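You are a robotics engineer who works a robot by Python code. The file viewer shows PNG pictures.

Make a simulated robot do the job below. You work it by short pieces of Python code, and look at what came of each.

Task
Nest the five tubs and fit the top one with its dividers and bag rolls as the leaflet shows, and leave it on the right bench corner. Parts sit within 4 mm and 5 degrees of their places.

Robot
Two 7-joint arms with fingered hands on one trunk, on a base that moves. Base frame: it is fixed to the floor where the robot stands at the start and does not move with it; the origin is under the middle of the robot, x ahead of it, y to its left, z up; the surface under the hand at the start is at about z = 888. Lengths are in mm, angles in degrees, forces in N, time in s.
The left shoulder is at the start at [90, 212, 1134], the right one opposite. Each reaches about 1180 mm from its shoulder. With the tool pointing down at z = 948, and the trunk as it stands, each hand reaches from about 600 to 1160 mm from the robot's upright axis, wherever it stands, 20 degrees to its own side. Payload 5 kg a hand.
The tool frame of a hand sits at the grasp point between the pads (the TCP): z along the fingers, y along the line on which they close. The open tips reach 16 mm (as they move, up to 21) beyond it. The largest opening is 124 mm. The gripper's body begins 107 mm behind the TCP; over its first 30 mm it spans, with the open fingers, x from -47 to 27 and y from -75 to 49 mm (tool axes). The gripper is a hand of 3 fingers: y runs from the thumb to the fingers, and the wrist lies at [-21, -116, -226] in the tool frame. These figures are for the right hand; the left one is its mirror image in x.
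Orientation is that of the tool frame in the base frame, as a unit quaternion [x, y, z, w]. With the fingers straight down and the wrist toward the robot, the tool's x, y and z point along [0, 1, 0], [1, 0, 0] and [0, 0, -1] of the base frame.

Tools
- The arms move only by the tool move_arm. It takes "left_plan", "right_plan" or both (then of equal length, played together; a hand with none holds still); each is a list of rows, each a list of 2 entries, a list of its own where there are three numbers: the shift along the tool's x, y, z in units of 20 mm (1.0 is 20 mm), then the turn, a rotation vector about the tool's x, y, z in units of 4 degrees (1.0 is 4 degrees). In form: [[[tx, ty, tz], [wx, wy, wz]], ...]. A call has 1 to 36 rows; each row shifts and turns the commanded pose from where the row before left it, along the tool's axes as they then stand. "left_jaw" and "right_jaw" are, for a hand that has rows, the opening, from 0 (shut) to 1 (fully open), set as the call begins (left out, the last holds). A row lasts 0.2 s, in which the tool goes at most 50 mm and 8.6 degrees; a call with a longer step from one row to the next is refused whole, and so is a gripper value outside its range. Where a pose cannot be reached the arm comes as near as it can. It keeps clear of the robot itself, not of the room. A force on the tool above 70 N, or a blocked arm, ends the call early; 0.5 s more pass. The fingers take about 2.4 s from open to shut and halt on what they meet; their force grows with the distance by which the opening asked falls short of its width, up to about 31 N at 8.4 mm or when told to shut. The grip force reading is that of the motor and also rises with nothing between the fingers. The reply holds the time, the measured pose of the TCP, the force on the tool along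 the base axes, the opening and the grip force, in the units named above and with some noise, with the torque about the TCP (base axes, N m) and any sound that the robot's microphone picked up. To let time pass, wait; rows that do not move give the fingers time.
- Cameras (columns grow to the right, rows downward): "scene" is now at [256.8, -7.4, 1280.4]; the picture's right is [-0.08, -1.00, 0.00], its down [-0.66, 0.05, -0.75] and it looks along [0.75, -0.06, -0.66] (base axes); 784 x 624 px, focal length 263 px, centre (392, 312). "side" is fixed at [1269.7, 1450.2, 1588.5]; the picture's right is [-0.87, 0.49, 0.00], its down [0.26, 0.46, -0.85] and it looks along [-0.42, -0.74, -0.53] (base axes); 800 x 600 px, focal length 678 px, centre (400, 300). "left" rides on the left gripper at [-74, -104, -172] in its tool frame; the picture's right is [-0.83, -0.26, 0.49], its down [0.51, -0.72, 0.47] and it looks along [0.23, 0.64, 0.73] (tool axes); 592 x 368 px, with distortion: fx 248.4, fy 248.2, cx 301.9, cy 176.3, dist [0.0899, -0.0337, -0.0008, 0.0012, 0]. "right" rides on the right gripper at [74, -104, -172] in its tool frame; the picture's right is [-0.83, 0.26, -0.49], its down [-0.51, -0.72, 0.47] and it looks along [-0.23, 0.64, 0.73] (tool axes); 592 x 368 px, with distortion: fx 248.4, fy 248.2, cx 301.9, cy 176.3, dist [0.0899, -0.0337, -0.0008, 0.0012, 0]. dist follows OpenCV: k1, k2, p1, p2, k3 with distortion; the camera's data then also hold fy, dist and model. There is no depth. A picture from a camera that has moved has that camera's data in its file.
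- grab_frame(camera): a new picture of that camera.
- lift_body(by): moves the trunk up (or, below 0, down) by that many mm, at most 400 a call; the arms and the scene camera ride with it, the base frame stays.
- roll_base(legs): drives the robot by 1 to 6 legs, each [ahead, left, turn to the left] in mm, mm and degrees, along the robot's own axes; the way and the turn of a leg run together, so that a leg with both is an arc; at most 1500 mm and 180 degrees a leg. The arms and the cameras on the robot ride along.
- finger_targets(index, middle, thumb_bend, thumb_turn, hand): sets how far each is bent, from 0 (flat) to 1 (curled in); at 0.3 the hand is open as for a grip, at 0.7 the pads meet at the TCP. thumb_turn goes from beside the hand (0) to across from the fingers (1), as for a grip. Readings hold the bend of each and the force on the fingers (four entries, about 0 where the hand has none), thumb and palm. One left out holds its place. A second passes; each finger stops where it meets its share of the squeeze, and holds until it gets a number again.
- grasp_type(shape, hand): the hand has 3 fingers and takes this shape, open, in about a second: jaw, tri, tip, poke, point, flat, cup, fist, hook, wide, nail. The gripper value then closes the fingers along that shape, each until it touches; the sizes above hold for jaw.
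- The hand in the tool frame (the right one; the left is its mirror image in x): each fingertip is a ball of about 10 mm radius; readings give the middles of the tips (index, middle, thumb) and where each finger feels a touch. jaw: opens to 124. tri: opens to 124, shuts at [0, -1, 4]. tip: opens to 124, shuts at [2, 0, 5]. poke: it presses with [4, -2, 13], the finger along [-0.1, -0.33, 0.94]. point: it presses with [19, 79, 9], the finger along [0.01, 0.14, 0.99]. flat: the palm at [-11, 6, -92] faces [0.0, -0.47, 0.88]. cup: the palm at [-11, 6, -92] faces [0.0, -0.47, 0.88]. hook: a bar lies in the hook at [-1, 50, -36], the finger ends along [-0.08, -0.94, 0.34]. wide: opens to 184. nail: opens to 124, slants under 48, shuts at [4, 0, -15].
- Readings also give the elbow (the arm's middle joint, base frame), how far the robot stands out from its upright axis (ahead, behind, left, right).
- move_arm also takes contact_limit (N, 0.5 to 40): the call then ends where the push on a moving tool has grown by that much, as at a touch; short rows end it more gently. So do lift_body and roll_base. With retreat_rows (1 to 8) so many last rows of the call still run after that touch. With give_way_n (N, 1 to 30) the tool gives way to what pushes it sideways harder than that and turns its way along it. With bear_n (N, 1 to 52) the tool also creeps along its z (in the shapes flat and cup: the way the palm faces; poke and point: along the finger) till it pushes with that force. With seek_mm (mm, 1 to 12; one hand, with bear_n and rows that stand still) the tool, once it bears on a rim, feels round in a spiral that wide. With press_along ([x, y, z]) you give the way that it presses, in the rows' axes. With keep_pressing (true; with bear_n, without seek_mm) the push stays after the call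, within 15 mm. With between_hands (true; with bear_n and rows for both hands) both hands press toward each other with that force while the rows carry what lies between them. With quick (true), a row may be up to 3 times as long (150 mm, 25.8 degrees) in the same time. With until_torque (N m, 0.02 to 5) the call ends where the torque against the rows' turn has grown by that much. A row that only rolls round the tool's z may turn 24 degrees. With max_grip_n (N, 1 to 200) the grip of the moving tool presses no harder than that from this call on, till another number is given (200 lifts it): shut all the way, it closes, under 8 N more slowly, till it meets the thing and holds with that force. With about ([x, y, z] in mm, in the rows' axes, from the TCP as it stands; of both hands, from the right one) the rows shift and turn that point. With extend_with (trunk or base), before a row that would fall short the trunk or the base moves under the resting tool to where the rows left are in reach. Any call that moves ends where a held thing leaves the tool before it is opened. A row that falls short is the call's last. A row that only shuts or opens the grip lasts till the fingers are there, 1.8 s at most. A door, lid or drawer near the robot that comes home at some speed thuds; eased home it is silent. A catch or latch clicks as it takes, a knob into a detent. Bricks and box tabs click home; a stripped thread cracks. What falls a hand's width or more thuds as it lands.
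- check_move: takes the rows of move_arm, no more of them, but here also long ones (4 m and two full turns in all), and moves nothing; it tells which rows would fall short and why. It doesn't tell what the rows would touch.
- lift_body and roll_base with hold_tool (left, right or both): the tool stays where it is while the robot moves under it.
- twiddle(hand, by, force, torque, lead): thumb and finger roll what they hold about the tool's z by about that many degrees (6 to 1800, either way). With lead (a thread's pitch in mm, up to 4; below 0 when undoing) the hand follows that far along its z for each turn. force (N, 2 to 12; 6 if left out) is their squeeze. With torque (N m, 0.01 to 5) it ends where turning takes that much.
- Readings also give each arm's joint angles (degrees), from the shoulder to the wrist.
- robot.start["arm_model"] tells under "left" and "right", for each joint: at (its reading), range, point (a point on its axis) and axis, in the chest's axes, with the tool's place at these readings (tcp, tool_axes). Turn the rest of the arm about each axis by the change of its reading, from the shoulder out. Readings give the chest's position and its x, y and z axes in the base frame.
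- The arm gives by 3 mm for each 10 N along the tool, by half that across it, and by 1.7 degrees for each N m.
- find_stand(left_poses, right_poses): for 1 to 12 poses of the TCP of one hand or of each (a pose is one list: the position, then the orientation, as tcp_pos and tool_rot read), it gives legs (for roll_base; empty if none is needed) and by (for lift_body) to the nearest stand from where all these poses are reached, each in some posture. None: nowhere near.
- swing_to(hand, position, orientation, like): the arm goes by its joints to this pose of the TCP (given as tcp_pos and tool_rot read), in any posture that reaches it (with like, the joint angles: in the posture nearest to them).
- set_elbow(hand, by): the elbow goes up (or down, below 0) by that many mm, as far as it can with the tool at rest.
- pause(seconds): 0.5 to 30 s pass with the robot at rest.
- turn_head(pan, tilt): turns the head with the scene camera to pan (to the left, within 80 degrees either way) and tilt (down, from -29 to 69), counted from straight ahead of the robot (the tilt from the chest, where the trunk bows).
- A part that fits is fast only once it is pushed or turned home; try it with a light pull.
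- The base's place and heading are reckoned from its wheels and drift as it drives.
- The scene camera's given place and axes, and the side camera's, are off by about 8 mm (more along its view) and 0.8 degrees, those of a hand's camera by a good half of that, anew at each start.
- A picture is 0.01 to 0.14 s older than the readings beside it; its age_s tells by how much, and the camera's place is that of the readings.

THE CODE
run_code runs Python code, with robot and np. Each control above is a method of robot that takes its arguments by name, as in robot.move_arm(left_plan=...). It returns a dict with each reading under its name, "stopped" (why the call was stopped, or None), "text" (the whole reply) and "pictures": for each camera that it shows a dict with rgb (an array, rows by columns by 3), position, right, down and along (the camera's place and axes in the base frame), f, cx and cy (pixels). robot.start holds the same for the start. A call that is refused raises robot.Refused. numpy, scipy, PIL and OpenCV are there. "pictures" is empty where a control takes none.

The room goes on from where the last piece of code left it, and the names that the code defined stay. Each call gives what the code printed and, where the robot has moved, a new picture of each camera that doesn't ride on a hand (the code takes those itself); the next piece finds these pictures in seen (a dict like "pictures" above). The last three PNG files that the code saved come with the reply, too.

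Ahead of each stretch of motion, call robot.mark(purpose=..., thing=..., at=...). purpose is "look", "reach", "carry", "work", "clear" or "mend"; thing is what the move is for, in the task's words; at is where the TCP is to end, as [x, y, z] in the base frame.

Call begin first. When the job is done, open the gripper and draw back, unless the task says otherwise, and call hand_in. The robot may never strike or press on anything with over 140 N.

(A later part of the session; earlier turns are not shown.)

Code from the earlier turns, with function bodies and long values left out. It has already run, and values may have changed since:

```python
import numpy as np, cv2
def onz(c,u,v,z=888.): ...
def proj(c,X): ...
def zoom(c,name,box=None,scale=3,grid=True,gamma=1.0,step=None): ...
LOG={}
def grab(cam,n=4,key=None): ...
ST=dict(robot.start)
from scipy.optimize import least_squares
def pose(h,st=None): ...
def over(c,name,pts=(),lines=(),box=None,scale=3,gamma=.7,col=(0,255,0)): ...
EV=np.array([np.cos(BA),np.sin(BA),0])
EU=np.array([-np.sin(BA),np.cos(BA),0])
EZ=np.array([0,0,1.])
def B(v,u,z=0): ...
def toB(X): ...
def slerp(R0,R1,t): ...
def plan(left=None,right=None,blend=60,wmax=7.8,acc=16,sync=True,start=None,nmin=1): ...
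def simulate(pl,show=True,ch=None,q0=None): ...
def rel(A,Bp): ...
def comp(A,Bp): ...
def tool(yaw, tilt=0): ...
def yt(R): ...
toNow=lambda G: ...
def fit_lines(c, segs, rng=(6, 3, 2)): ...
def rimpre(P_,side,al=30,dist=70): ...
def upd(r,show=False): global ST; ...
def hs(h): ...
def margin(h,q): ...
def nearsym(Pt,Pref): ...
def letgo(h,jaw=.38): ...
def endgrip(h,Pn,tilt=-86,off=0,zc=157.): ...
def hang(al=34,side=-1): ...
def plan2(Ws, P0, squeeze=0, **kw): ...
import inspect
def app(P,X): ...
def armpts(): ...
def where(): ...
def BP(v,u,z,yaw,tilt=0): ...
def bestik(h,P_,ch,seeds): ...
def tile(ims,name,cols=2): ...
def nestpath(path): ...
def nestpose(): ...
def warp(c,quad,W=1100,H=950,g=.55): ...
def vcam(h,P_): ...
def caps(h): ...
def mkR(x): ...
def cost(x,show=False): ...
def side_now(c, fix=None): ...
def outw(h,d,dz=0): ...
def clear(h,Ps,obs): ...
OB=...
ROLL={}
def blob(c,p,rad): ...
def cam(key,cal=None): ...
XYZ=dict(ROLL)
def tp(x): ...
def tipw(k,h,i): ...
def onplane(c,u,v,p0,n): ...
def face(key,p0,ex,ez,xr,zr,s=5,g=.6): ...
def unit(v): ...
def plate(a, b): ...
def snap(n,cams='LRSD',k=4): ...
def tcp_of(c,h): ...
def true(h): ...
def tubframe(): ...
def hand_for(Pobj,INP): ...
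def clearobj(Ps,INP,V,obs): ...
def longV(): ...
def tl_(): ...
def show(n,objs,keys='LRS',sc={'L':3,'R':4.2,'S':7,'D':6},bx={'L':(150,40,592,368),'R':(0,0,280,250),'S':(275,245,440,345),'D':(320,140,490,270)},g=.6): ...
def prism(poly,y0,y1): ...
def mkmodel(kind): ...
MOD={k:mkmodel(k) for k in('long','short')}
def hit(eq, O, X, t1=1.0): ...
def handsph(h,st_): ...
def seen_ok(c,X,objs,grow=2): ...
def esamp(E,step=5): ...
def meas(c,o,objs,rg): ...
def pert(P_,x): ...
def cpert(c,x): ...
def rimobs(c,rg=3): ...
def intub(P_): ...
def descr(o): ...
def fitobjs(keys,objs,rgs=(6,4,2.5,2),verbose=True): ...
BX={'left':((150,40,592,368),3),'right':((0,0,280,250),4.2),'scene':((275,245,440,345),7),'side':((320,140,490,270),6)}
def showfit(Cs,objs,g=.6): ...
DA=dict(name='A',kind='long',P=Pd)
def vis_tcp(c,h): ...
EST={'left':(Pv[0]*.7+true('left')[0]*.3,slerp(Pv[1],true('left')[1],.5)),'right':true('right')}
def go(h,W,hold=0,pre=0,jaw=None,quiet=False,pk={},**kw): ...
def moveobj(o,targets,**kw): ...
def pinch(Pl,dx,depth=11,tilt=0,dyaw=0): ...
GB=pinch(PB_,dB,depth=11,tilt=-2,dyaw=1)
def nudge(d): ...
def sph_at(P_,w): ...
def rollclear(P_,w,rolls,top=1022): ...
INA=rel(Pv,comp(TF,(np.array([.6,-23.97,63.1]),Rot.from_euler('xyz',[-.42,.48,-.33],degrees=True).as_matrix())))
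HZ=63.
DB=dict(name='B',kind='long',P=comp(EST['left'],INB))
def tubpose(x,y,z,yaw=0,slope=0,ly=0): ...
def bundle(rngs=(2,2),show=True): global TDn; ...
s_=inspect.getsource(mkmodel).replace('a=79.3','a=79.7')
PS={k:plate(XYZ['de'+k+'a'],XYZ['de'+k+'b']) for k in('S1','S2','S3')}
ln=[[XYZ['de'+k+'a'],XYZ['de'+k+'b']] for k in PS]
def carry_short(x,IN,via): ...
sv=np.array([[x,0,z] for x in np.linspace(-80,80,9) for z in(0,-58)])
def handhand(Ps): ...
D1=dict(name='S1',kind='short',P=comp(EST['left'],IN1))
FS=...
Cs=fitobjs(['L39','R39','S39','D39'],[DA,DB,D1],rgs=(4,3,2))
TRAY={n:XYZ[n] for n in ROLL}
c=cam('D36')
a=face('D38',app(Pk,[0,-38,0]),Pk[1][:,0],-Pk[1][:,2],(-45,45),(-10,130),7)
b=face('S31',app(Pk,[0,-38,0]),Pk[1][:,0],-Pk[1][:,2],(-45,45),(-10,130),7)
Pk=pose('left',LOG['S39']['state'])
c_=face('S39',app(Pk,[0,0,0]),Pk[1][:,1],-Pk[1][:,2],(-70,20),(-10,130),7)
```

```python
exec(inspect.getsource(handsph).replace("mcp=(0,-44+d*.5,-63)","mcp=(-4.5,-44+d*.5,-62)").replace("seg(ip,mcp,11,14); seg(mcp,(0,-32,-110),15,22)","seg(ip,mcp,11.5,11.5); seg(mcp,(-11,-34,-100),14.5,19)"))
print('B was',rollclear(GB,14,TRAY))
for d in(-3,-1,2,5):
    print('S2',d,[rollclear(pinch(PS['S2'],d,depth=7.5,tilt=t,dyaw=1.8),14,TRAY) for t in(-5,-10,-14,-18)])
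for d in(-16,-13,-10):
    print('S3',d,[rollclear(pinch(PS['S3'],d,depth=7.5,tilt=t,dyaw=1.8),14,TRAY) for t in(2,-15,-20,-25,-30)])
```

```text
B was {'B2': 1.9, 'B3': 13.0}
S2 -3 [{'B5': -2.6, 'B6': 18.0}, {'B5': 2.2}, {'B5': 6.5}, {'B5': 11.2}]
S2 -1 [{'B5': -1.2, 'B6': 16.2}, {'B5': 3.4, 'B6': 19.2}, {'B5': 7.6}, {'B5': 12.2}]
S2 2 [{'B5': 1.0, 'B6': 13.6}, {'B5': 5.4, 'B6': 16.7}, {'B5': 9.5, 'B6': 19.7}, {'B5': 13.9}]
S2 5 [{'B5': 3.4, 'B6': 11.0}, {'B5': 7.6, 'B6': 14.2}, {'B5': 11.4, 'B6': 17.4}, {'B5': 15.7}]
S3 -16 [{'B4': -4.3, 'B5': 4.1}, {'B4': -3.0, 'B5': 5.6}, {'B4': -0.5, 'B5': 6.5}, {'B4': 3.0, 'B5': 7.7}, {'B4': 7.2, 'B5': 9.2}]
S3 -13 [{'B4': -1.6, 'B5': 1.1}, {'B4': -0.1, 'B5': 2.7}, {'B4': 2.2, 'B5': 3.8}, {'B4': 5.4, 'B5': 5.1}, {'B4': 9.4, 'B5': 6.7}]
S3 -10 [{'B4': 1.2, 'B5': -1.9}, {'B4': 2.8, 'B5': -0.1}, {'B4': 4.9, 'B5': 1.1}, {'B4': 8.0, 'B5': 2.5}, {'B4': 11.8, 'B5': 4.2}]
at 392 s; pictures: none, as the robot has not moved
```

```python
nudge([-.6,-.8,-.8]); E0=EST['left']
robot.mark(purpose='clear',thing='short divider',at=(E0[0]+EZ*105).round().tolist())
r=go('left',[(E0[0]+EZ*18,E0[1],12),(E0[0]+EZ*105,E0[1])],pre=2,jaw=19)
G2=pinch(PS['S2'],-3,depth=8.5,tilt=-14,dyaw=1.8); H2=(G2[0]+EZ*45,G2[1])
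robot.mark(purpose='reach',thing='short divider',at=G2[0].round().tolist())
W=[(E0[0]+EZ*135+EU*50,slerp(E0[1],G2[1],.06),46,45),(B(215,1280,1135),slerp(E0[1],G2[1],.55)),(G2[0]+EZ*150,G2[1],46,60),H2]
pl=plan(left=W,start={'left':EST['left']}); simulate(pl); print(clear('left',pl['left'][1:],OB),[rollclear(p,16,TRAY) for p in pl['left'][-4:]])
r=go('left',W,hold=1)
snap(40)
over(cam('L40'),'a.png',lines=ln[1:],pts=[XYZ[n] for n in ROLL],scale=2.4,gamma=.55)
over(cam('D40'),'b.png',lines=ln[1:],pts=[app(EST['left'],t) for t in ST['left_fingertips']],box=(270,380,430,550),scale=6,gamma=.5)
D1['sig']=[1.5,1.5,1.5,1,1,1]; Cs=fitobjs(['R40','S40'],[DA,DB,D1],rgs=(3,2)); over(Cs[0],'c.png',box=BX['right'][0],scale=4)
```

```text
left 7 rows, est [ 109.6  929.8 1102.6] read-est [-1.4 -0.7  1. ] [ 0.1 -0.3  1.2] [-0.2 -0.1 -0.2] F [-0.4 -0.3 -1. ] w 19.4 g 0.0
left 20 rows err [0. 0.] q end [ 85.  58. -68.  62.  76. -67.   6.] margin [ 78.  59.  79.  33.  73.  40. 153.] elbow [ 482. 1045. 1255.]
{'nest': 8, 'rolls': 3, 'rack': 102, 'scale': 86} [{}, {}, {'B5': 17.9}, {'B5': 15.4}]
left 21 rows, est [ 321.2 1584.   997.1] read-est [-1.8  3.1 -1.5] [-1.3  2.  -1.5] [0.3 0.1 0.1] F [-0.5 -0.3  0.1] w 19.4 g 0.1
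[('R40', 'A', [35, 39, 0], 0.25), ('R40', 'B', [37, 39, 0], 0.28), ('R40', 'S1', [30, 16, 0], 0.22), ('S40', 'A', [42, 12, 10], 0.2), ('S40', 'B', [40, 0, 0], 0.15), ('S40', 'S1', [17, 0, 0], 0.11)]
cams [('R40', 44, [0.56, 0.26, 0.97, -0.14, 0.18, 0.18]), ('S40', 95, [-0.37, -0.07, -0.04, -0.02, -0.02, 0.03])]
A: xyz [0.25, -21.7, 63.34] yaw 0.50 slope -0.05 lean(x,y) [0.05, 0.43] sd [0.33, 0.16, 0.25, 0.14, 0.13, 0.08]
B: xyz [-0.69, 24.5, 62.7] yaw 0.27 slope -0.10 lean(x,y) [0.11, -0.91] sd [0.5, 0.17, 0.24, 0.14, 0.13, 0.08]
S1: xyz [-60.19, 2.18, 63.13] yaw -90.39 slope -0.07 lean(x,y) [-2.05, -0.06] sd [0.58, 0.33, 0.91, 0.53, 0.65, 0.3]
at 399 s; pictures: scene, side, a.png, b.png, c.png
```

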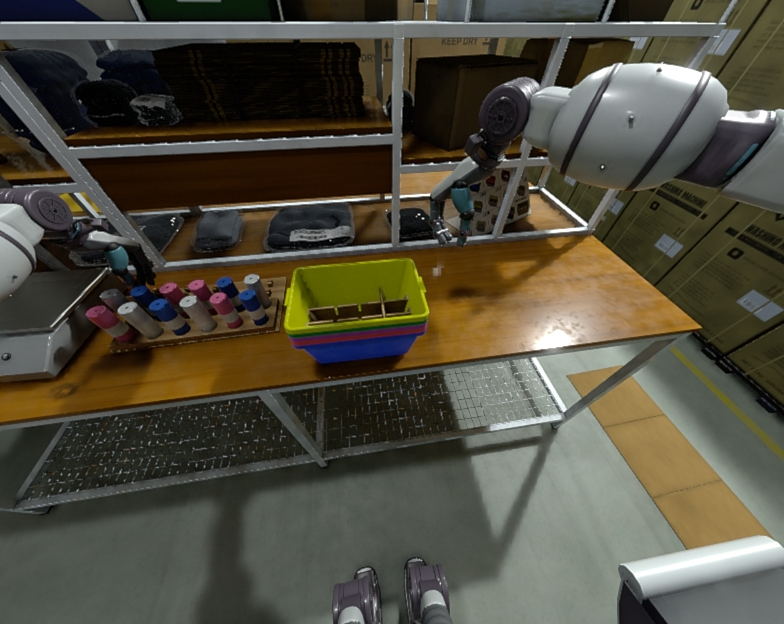

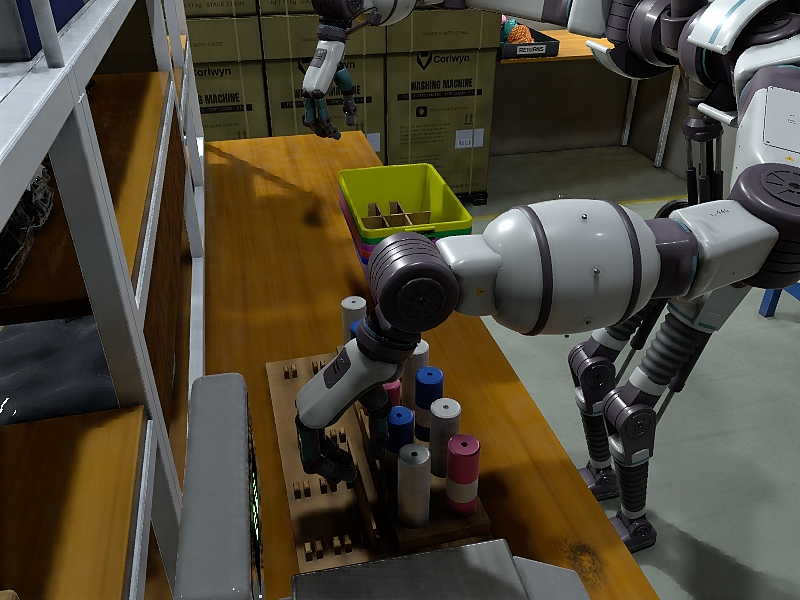

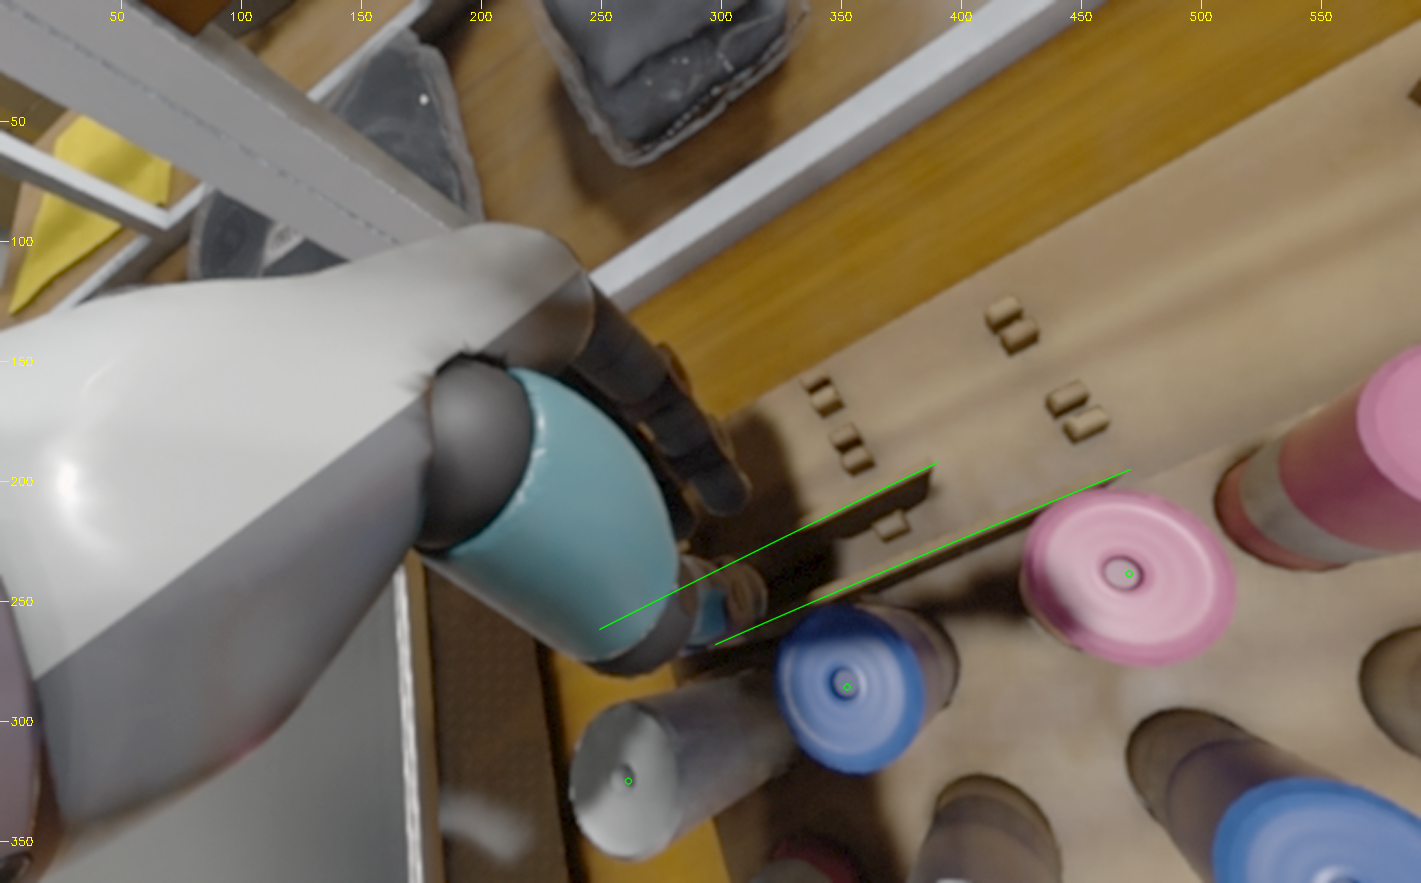

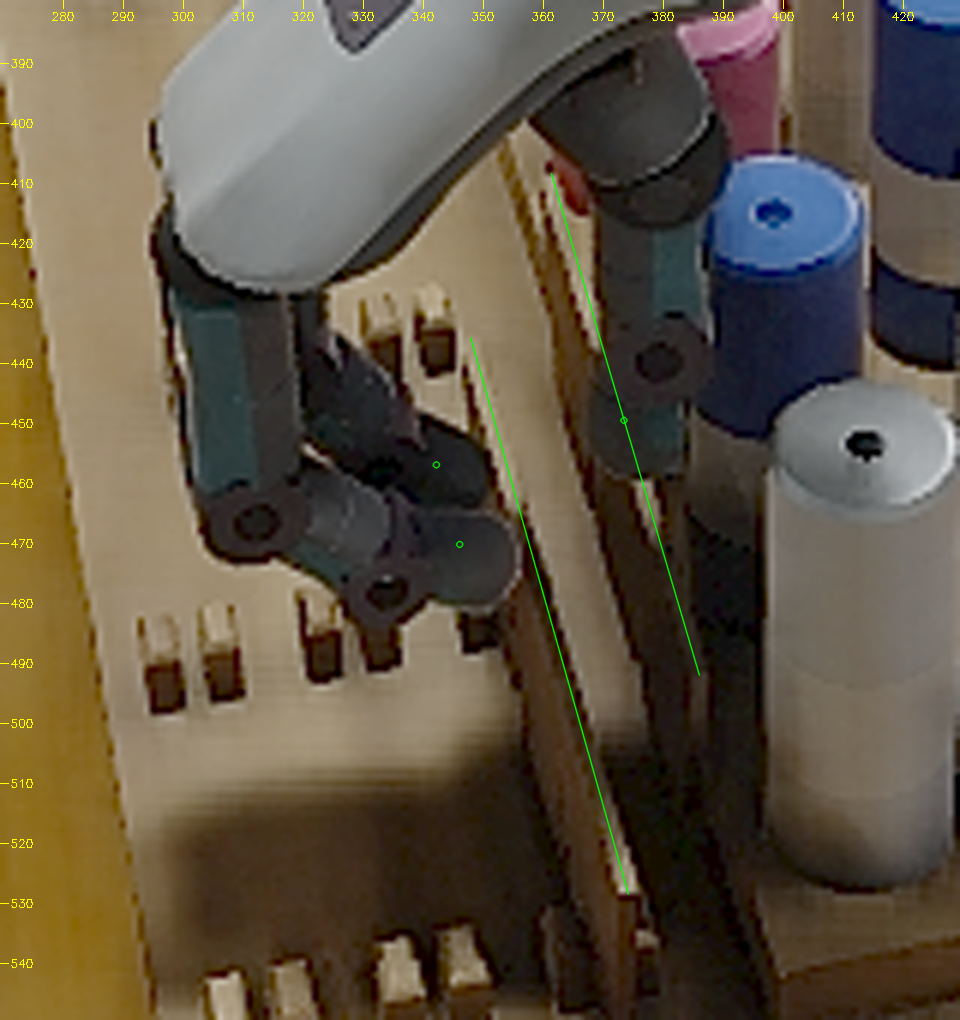

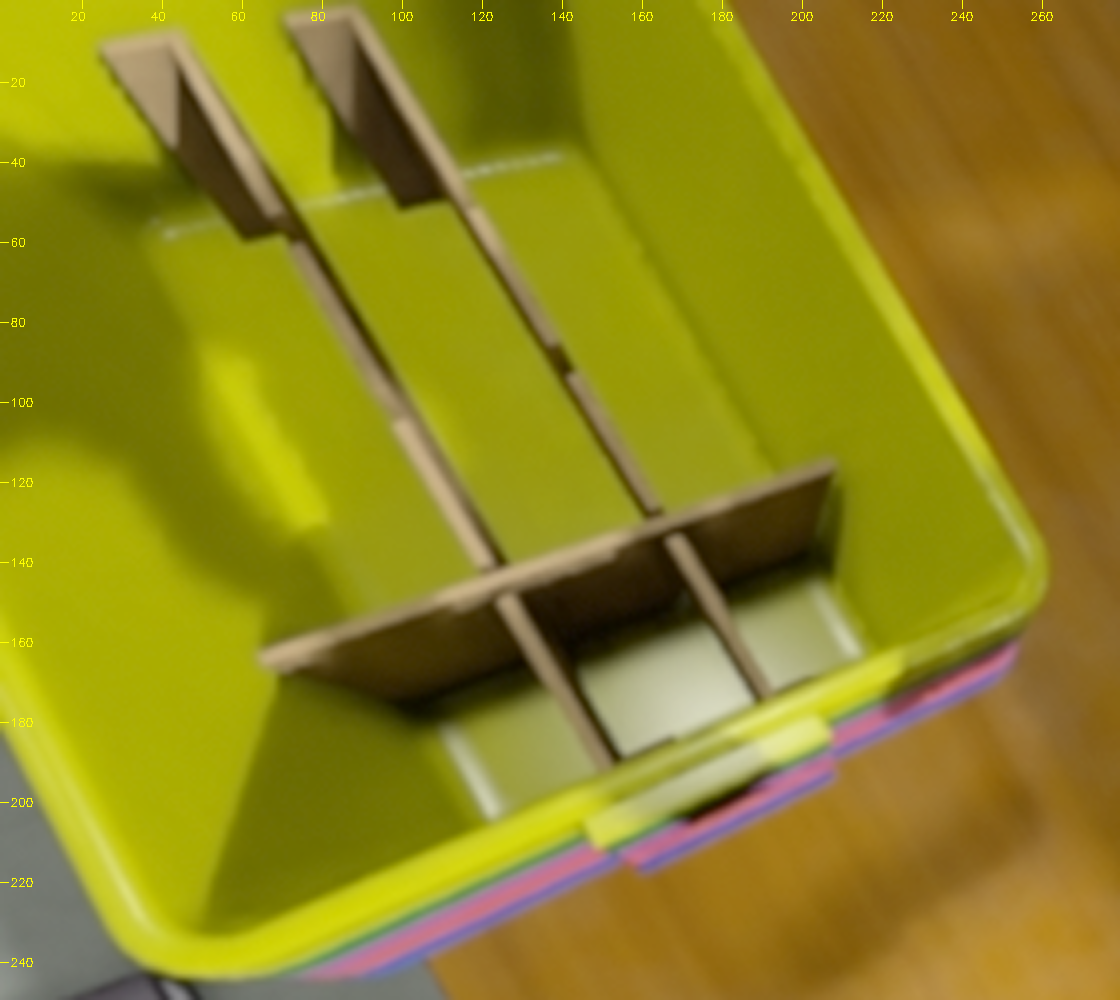

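```python
def locate(key,obs,w=.6):
    c=cam(key); X=np.array([XYZ[n] if isinstance(n,str) else n for n,_,_ in obs]); uv=np.array([o[1:] for o in obs],float)
    s=least_squares(lambda x:np.r_[(proj(cpert(c,x),X)-uv).ravel()/.7,x/[1.5,1.5,1.5,.12,.12,.12]],np.zeros(6)); Pv=vis_tcp(cpert(c,s.x),'left')
    d=toB(Pv[0])-toB(EST['left'][0]); print('seen-est',d.round(1),'res',np.abs(s.fun[:uv.size]).max().round(1)); return d
d=locate('L40',[('B4',467,238.3),('B5',352,284),('B6',259.7,323),('deS2a',387.5,193)])
a=LOG['R37']['rgb'].astype(float); b=LOG['R40']['rgb'].astype(float)
mix=np.stack([a[...,2],b[...,2],b[...,2]],2).astype(np.uint8); mix2=np.stack([a[...,1],b[...,1],b[...,1]],2).astype(np.uint8)
tile([zoom(mix,None,(0,0,280,250),3.2,gamma=.7),zoom(mix2,None,(0,0,280,250),3.2)],'a.png')
for k in('R27','R33','R37','R38','R40'): print(k,np.round(LOG[k]['position'],1),np.round(np.array(LOG[k]['along'])*100,2))
```

```text
seen-est [-2.6  2.1 -0.5] res 1.8
R27 [ 582.3  184.8 1343.5] [ 40.8  -5.4 -91.1]
R33 [ 582.6  184.8 1344. ] [ 40.8  -5.3 -91.1]
R37 [ 582.6  184.9 1343.8] [ 40.8  -5.3 -91.2]
R38 [ 581.5  186.4 1344.7] [ 40.7  -5.1 -91.2]
R40 [ 581.3  186.2 1344.6] [ 40.7  -5.  -91.2]
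at 399 s; pictures: a.png
```

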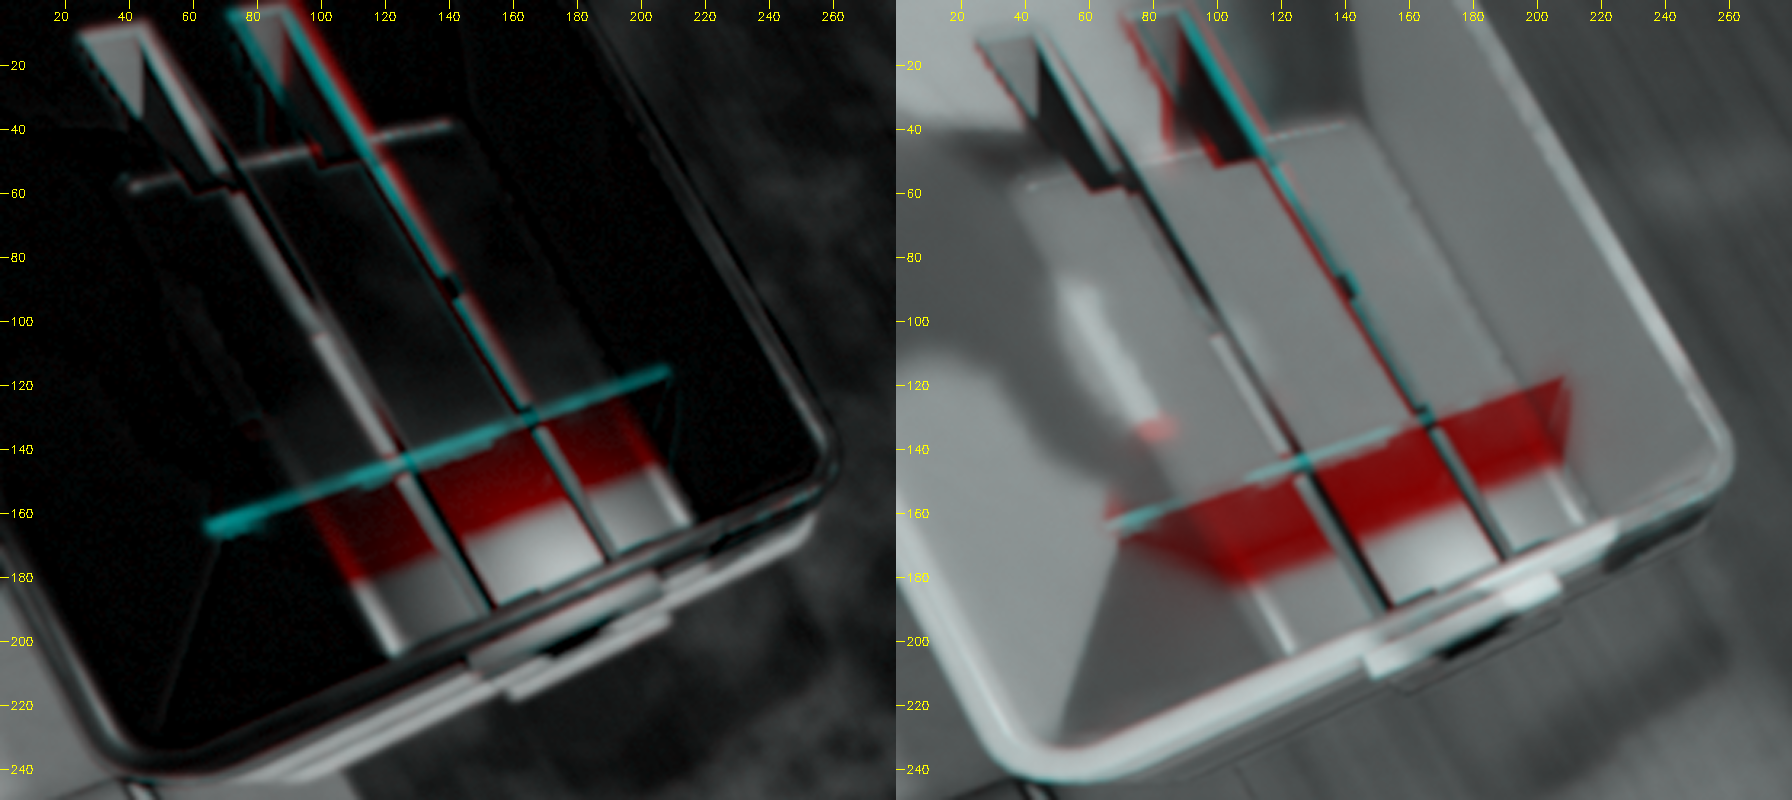

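```python
nudge([-2.2,2,-.8])
RFIX={k:LOG['R27'][k] for k in('position','right','down','along')}; _grab=grab
def grab(cam_,n=4,key=None):
    c=_grab(cam_,n,key)
    if cam_=='right' and RFIX: c.update(RFIX)
    return c
for k in('R37','R38','R39','R40'): LOG[k].update(RFIX)
robot.mark(purpose='reach',thing='short divider',at=G2[0].round().tolist())
r=go('left',[(G2[0]+EZ*22,G2[1],16),(*G2,9)])
if not r['stopped'] and np.linalg.norm(ST['left_wrist_force'])<2.5:
    r=go('left',[],hold=5,jaw=0,max_grip_n=8)
hs('left'); snap(41,'LD')
over(cam('L41'),'a.png',lines=ln[1:],pts=[XYZ[n] for n in ROLL],scale=2.4,gamma=.55)
over(cam('D41'),'b.png',lines=ln[1:],pts=[app(EST['left'],t) for t in ST['left_fingertips']],box=(280,400,440,570),scale=6,gamma=.5)
DB['sig']=DA['sig']=[.7,2,.3,.2,.15,1]; Cs=fitobjs(['R40','S40'],[DA,DB,D1],rgs=(3,2))
```

```text
left 5 rows, est [ 321.2 1584.   952.1] read-est [ 2.7 -2.1 -2.1] [ 2.7 -1.1 -1.4] [0.1 0.2 0.1] F [-0.9  1.  -0.4] w 19.4 g 0.1
left 5 rows, est [ 321.2 1584.   952.1] read-est [ 2.8 -2.4 -1.6] [ 2.7 -1.4 -1. ] [ 0.2  0.1 -0. ] F [ 1.1 -0.  -0.8] w 3.5 g 8.3
left w 3.5 g 8.3 ff [3.5, 2.8, 0.0, 0.2, 5.8, 0.1] tips [[-8.4, 9.1, 3.8], [15.8, 10.0, 5.0], [-0.3, -11.4, 3.0]] touch [[-8.1, 2.5, 5.7], [16.1, 2.1, 6.6], [1.2, -2.7, 1.4]] F [1.1, -0.3, -0.8] M [0.04, -0.03, -0.03]
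[('R40', 'A', [36, 35, 0], 0.19), ('R40', 'B', [40, 40, 0], 0.3), ('R40', 'S1', [30, 16, 0], 0.19), ('S40', 'A', [42, 13, 10], 0.16), ('S40', 'B', [40, 0, 0], 0.15), ('S40', 'S1', [17, 0, 0], 0.1)]
cams [('R40', 56, [-0.38, -0.48, -0.1, -0.02, -0.08, 0.01]), ('S40', 96, [-0.37, -0.06, -0.03, -0.02, -0.02, 0.0])]
A: xyz [0.11, -21.22, 63.47] yaw 0.84 slope -0.09 lean(x,y) [0.08, 0.65] sd [0.38, 0.18, 0.25, 0.14, 0.13, 0.1]
B: xyz [-0.65, 24.68, 62.73] yaw 0.50 slope -0.08 lean(x,y) [0.09, -0.88] sd [0.7, 0.18, 0.24, 0.14, 0.13, 0.09]
S1: xyz [-60.19, 2.47, 62.78] yaw -90.34 slope 0.14 lean(x,y) [-1.93, 0.15] sd [0.57, 0.33, 0.86, 0.52, 0.65, 0.3]
at 403 s; pictures: scene, side, a.png, b.png
```

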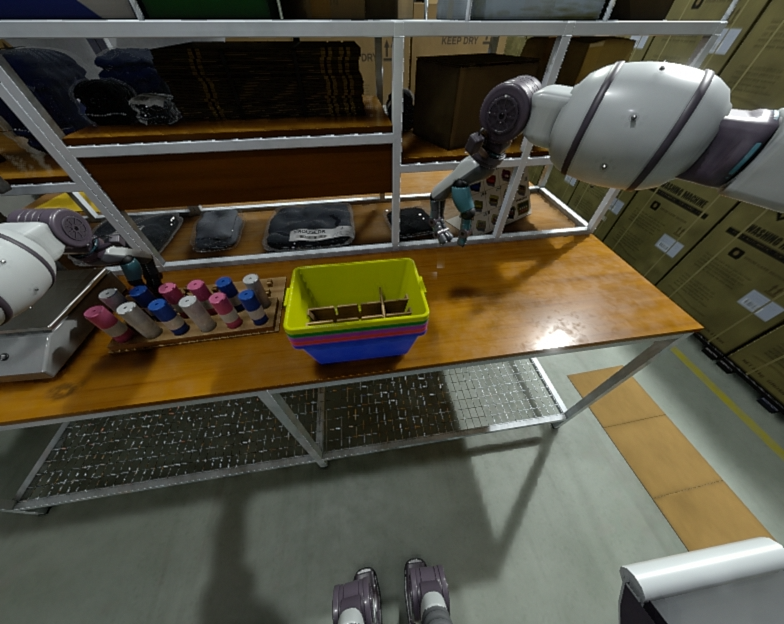

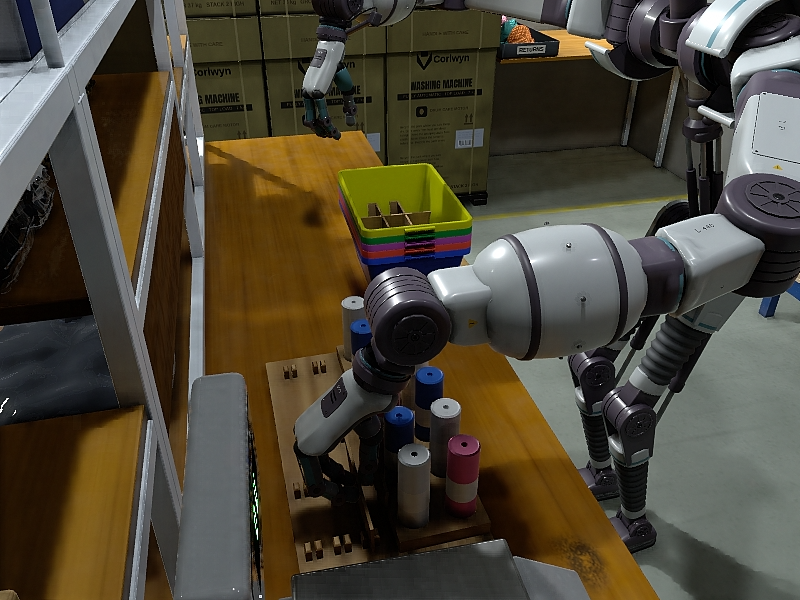

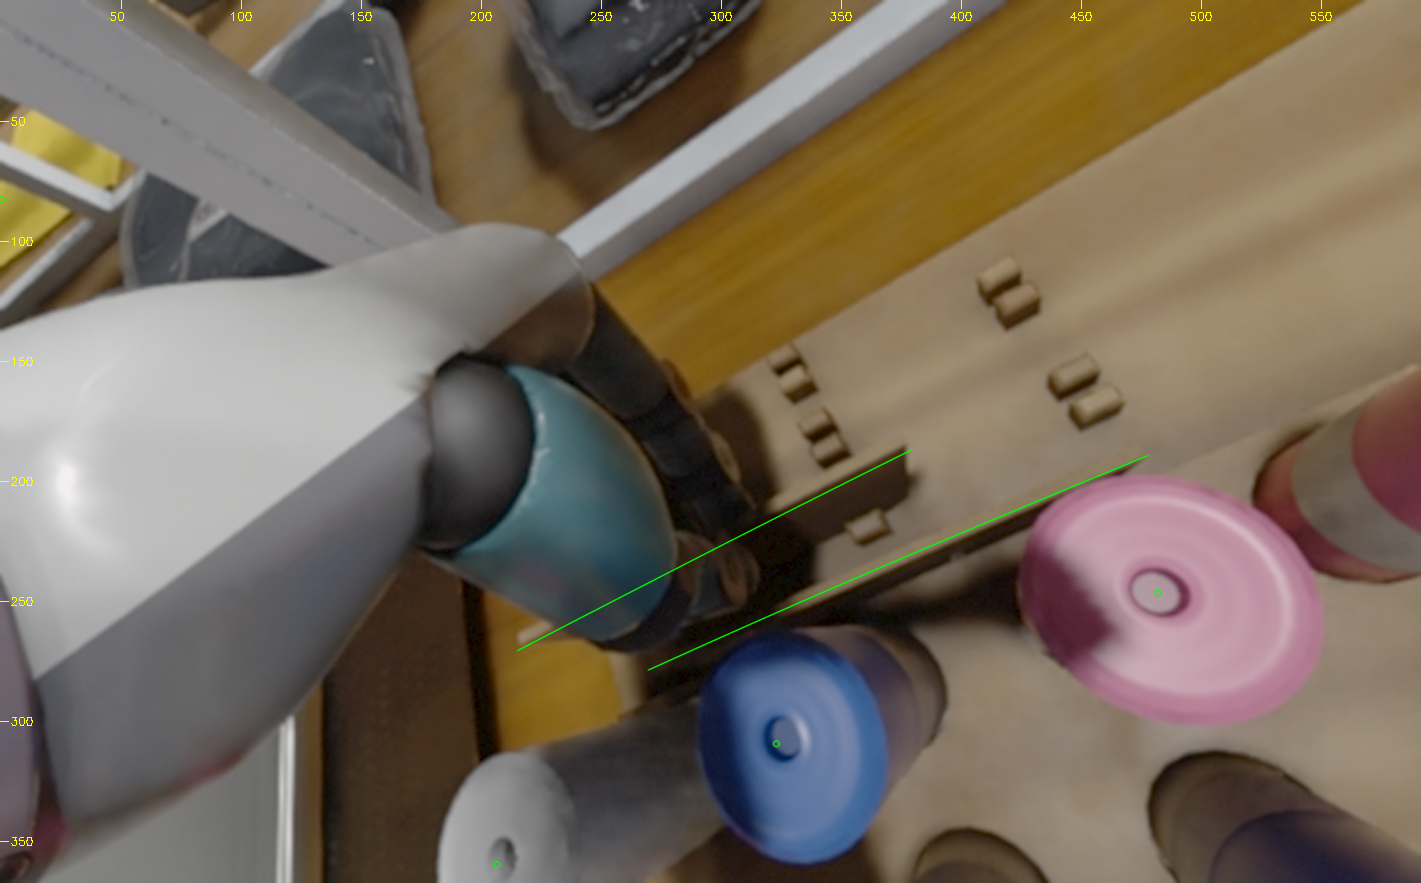

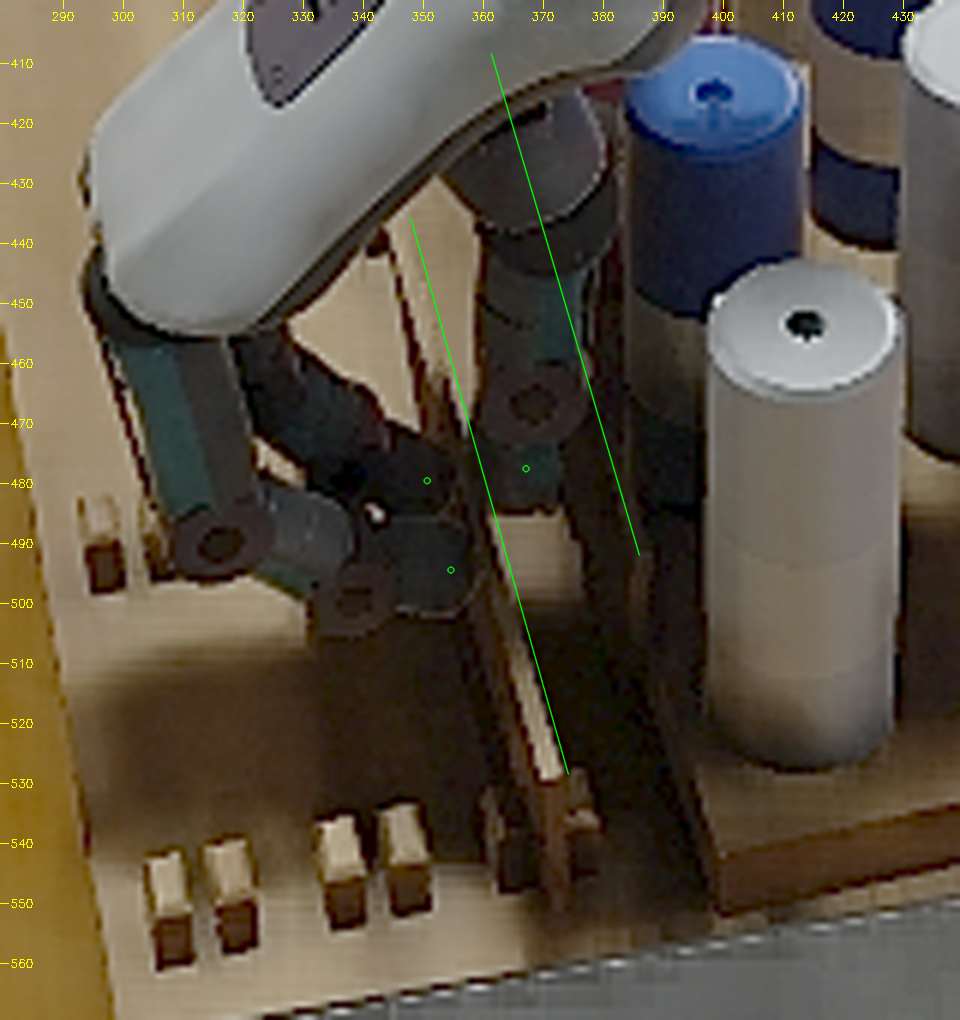

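```python
nudge([1.8,-1,-.8]); P_=EST['left']
i0=rel(P_,PS['S2']); print(i0[0].round(1)); IN2=(np.array([i0[0][0],-2.3,-5.]),INA[1])
Rn=tool(yt(P_[1])[0],0)
def carry_short(x,IN,via,y=.6):
    P_=EST['left']; HV=hand_for(tubpose(x,y,HZ+58+11,-90),IN); print(toB(HV[0]),yt(HV[1]))
    return HV,via+[(B(250,1310,1165),slerp(via[-1][1],HV[1],.5)),(np.r_[HV[0][:2],1168],HV[1],46,40),(*HV,26)]
HV,W=carry_short(59.4,IN2,[(P_[0]+EZ*20,P_[1],9,6),(P_[0]+EZ*60+EV*22,slerp(P_[1],Rn,.6),24,25),(P_[0]+EZ*185+EV*22,Rn,46,55)],y=2.2)
pl=plan(left=W,start={'left':P_}); simulate(pl); print(clearobj(pl['left'],IN2,sv,{k:OB[k] for k in('nest','rolls')})); print([rollclear(p,2,TRAY) for p in pl['left'][:6]])
robot.mark(purpose='carry',thing='short divider',at=HV[0].round().tolist())
r=go('left',W,hold=1,max_grip_n=10); hs('left'); snap(42)
D2=dict(name='S2',kind='short',P=comp(EST['left'],IN2),sig=[8,8,8,8,4,4]); DB['sig']=DA['sig']=[.5,.3,.3,.2,.15,.15]; D1['sig']=[.3,.3,.3,.2,.2,.2]
Cs=fitobjs(['L42','R42','S42','D42'],[DA,DB,D1,D2],rgs=(8,6,4,3,2)); showfit(Cs[:3],[DA,DB,D1,D2])
```

```text
[ 4.1 -4.9 -4.2]
[ 112.7 1049.5 1069.6] (np.float64(-102.0), np.float64(2.7), np.float64(0.9))
left 23 rows err [0. 0.] q end [ 80.  47. -64. 110.  95. -67. -32.] margin [ 83.  69.  82.  34.  64.  42. 140.] elbow [ 520.  970. 1204.]
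{'nest': [361, 361, 361, 364, 369, 370, 368, 339, 294, 250, 208, 169, 133, 101, 71, 46, 36, 35, 36, 28, 1, 0, 0, 0], 'rolls': [23, 23, 24, 35, 50, 54, 61, 74, 71, 73, 77, 81, 85, 87, 88, 89, 99, 129, 170, 206, 209, 203, 201, 201]}
[{'B5': 10.0}, {'B5': 11.2}, {'B5': 16.0}, {}, {}, {}]
left 24 rows, est [ 112.7 1049.5 1069.6] read-est [-0.4 -2.   1.6] [ 1.5 -2.5  2.5] [0.  0.1 0.1] F [ 0.6 -0.5 -0.5] w 3.5 g 10.1
left w 3.5 g 10.1 ff [4.8, 2.6, 0.0, 0.0, 7.3, 0.1] tips [[-8.2, 8.8, 4.9], [15.2, 9.8, 4.3], [-0.3, -11.4, 3.0]] touch [[-7.8, 1.0, 3.9], [14.9, 2.4, 3.4], [0.1, -2.0, 3.5]] F [0.5, -0.6, -0.5] M [0.01, 0.02, -0.02]
[('L42', 'A', [4, 26, 0], 0.2), ('L42', 'B', [20, 27, 0], 0.23), ('L42', 'S1', [18, 18, 0], 0.22), ('L42', 'S2', [9, 22, 0], 0.15), ('R42', 'A', [14, 23, 0], 0.2), ('R42', 'B', [20, 16, 0], 0.64), ('R42', 'S1', [30, 16, 0], 0.26), ('R42', 'S2', [3, 16, 0], 1.05), ('S42', 'A', [18, 13, 5], 0.19), ('S42', 'B', [24, 0, 0], 0.11), ('S42', 'S1', [16, 0, 0], 0.1), ('S42', 'S2', [21, 0, 0], 0.08), ('D42', 'A', [2, 2, 0], 0.22), ('D42', 'B', [0, 1, 0], 0.38), ('D42', 'S1', [2, 0, 0], 0.08), ('D42', 'S2', [20, 12, 2], 0.15)]
cams [('L42', 98, [-0.6, 0.74, 0.06, -0.15, -0.05, 0.08]), ('R42', 56, [-0.22, -0.34, 0.03, 0.01, -0.08, -0.01]), ('S42', 79, [-0.48, -0.03, -0.27, -0.03, -0.03, 0.01]), ('D42', 21, [-0.2, 0.52, -0.07, -0.02, -0.01, -0.0])]
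A: xyz [0.02, -21.19, 63.36] yaw 1.02 slope -0.08 lean(x,y) [0.07, 0.49] sd [0.28, 0.15, 0.26, 0.15, 0.13, 0.08]
B: xyz [-0.7, 25.04, 62.7] yaw 0.39 slope -0.07 lean(x,y) [0.08, -0.66] sd [0.43, 0.15, 0.25, 0.15, 0.13, 0.07]
S1: xyz [-60.17, 2.16, 62.89] yaw -90.26 slope 0.14 lean(x,y) [-1.72, 0.15] sd [0.21, 0.19, 0.22, 0.17, 0.16, 0.12]
S2: xyz [55.62, 0.12, 133.79] yaw -88.12 slope 2.10 lean(x,y) [0.77, 2.12] sd [0.18, 0.28, 0.32, 0.41, 0.21, 0.13]
at 408 s; pictures: scene, side, a.png, b.png, c.png
```

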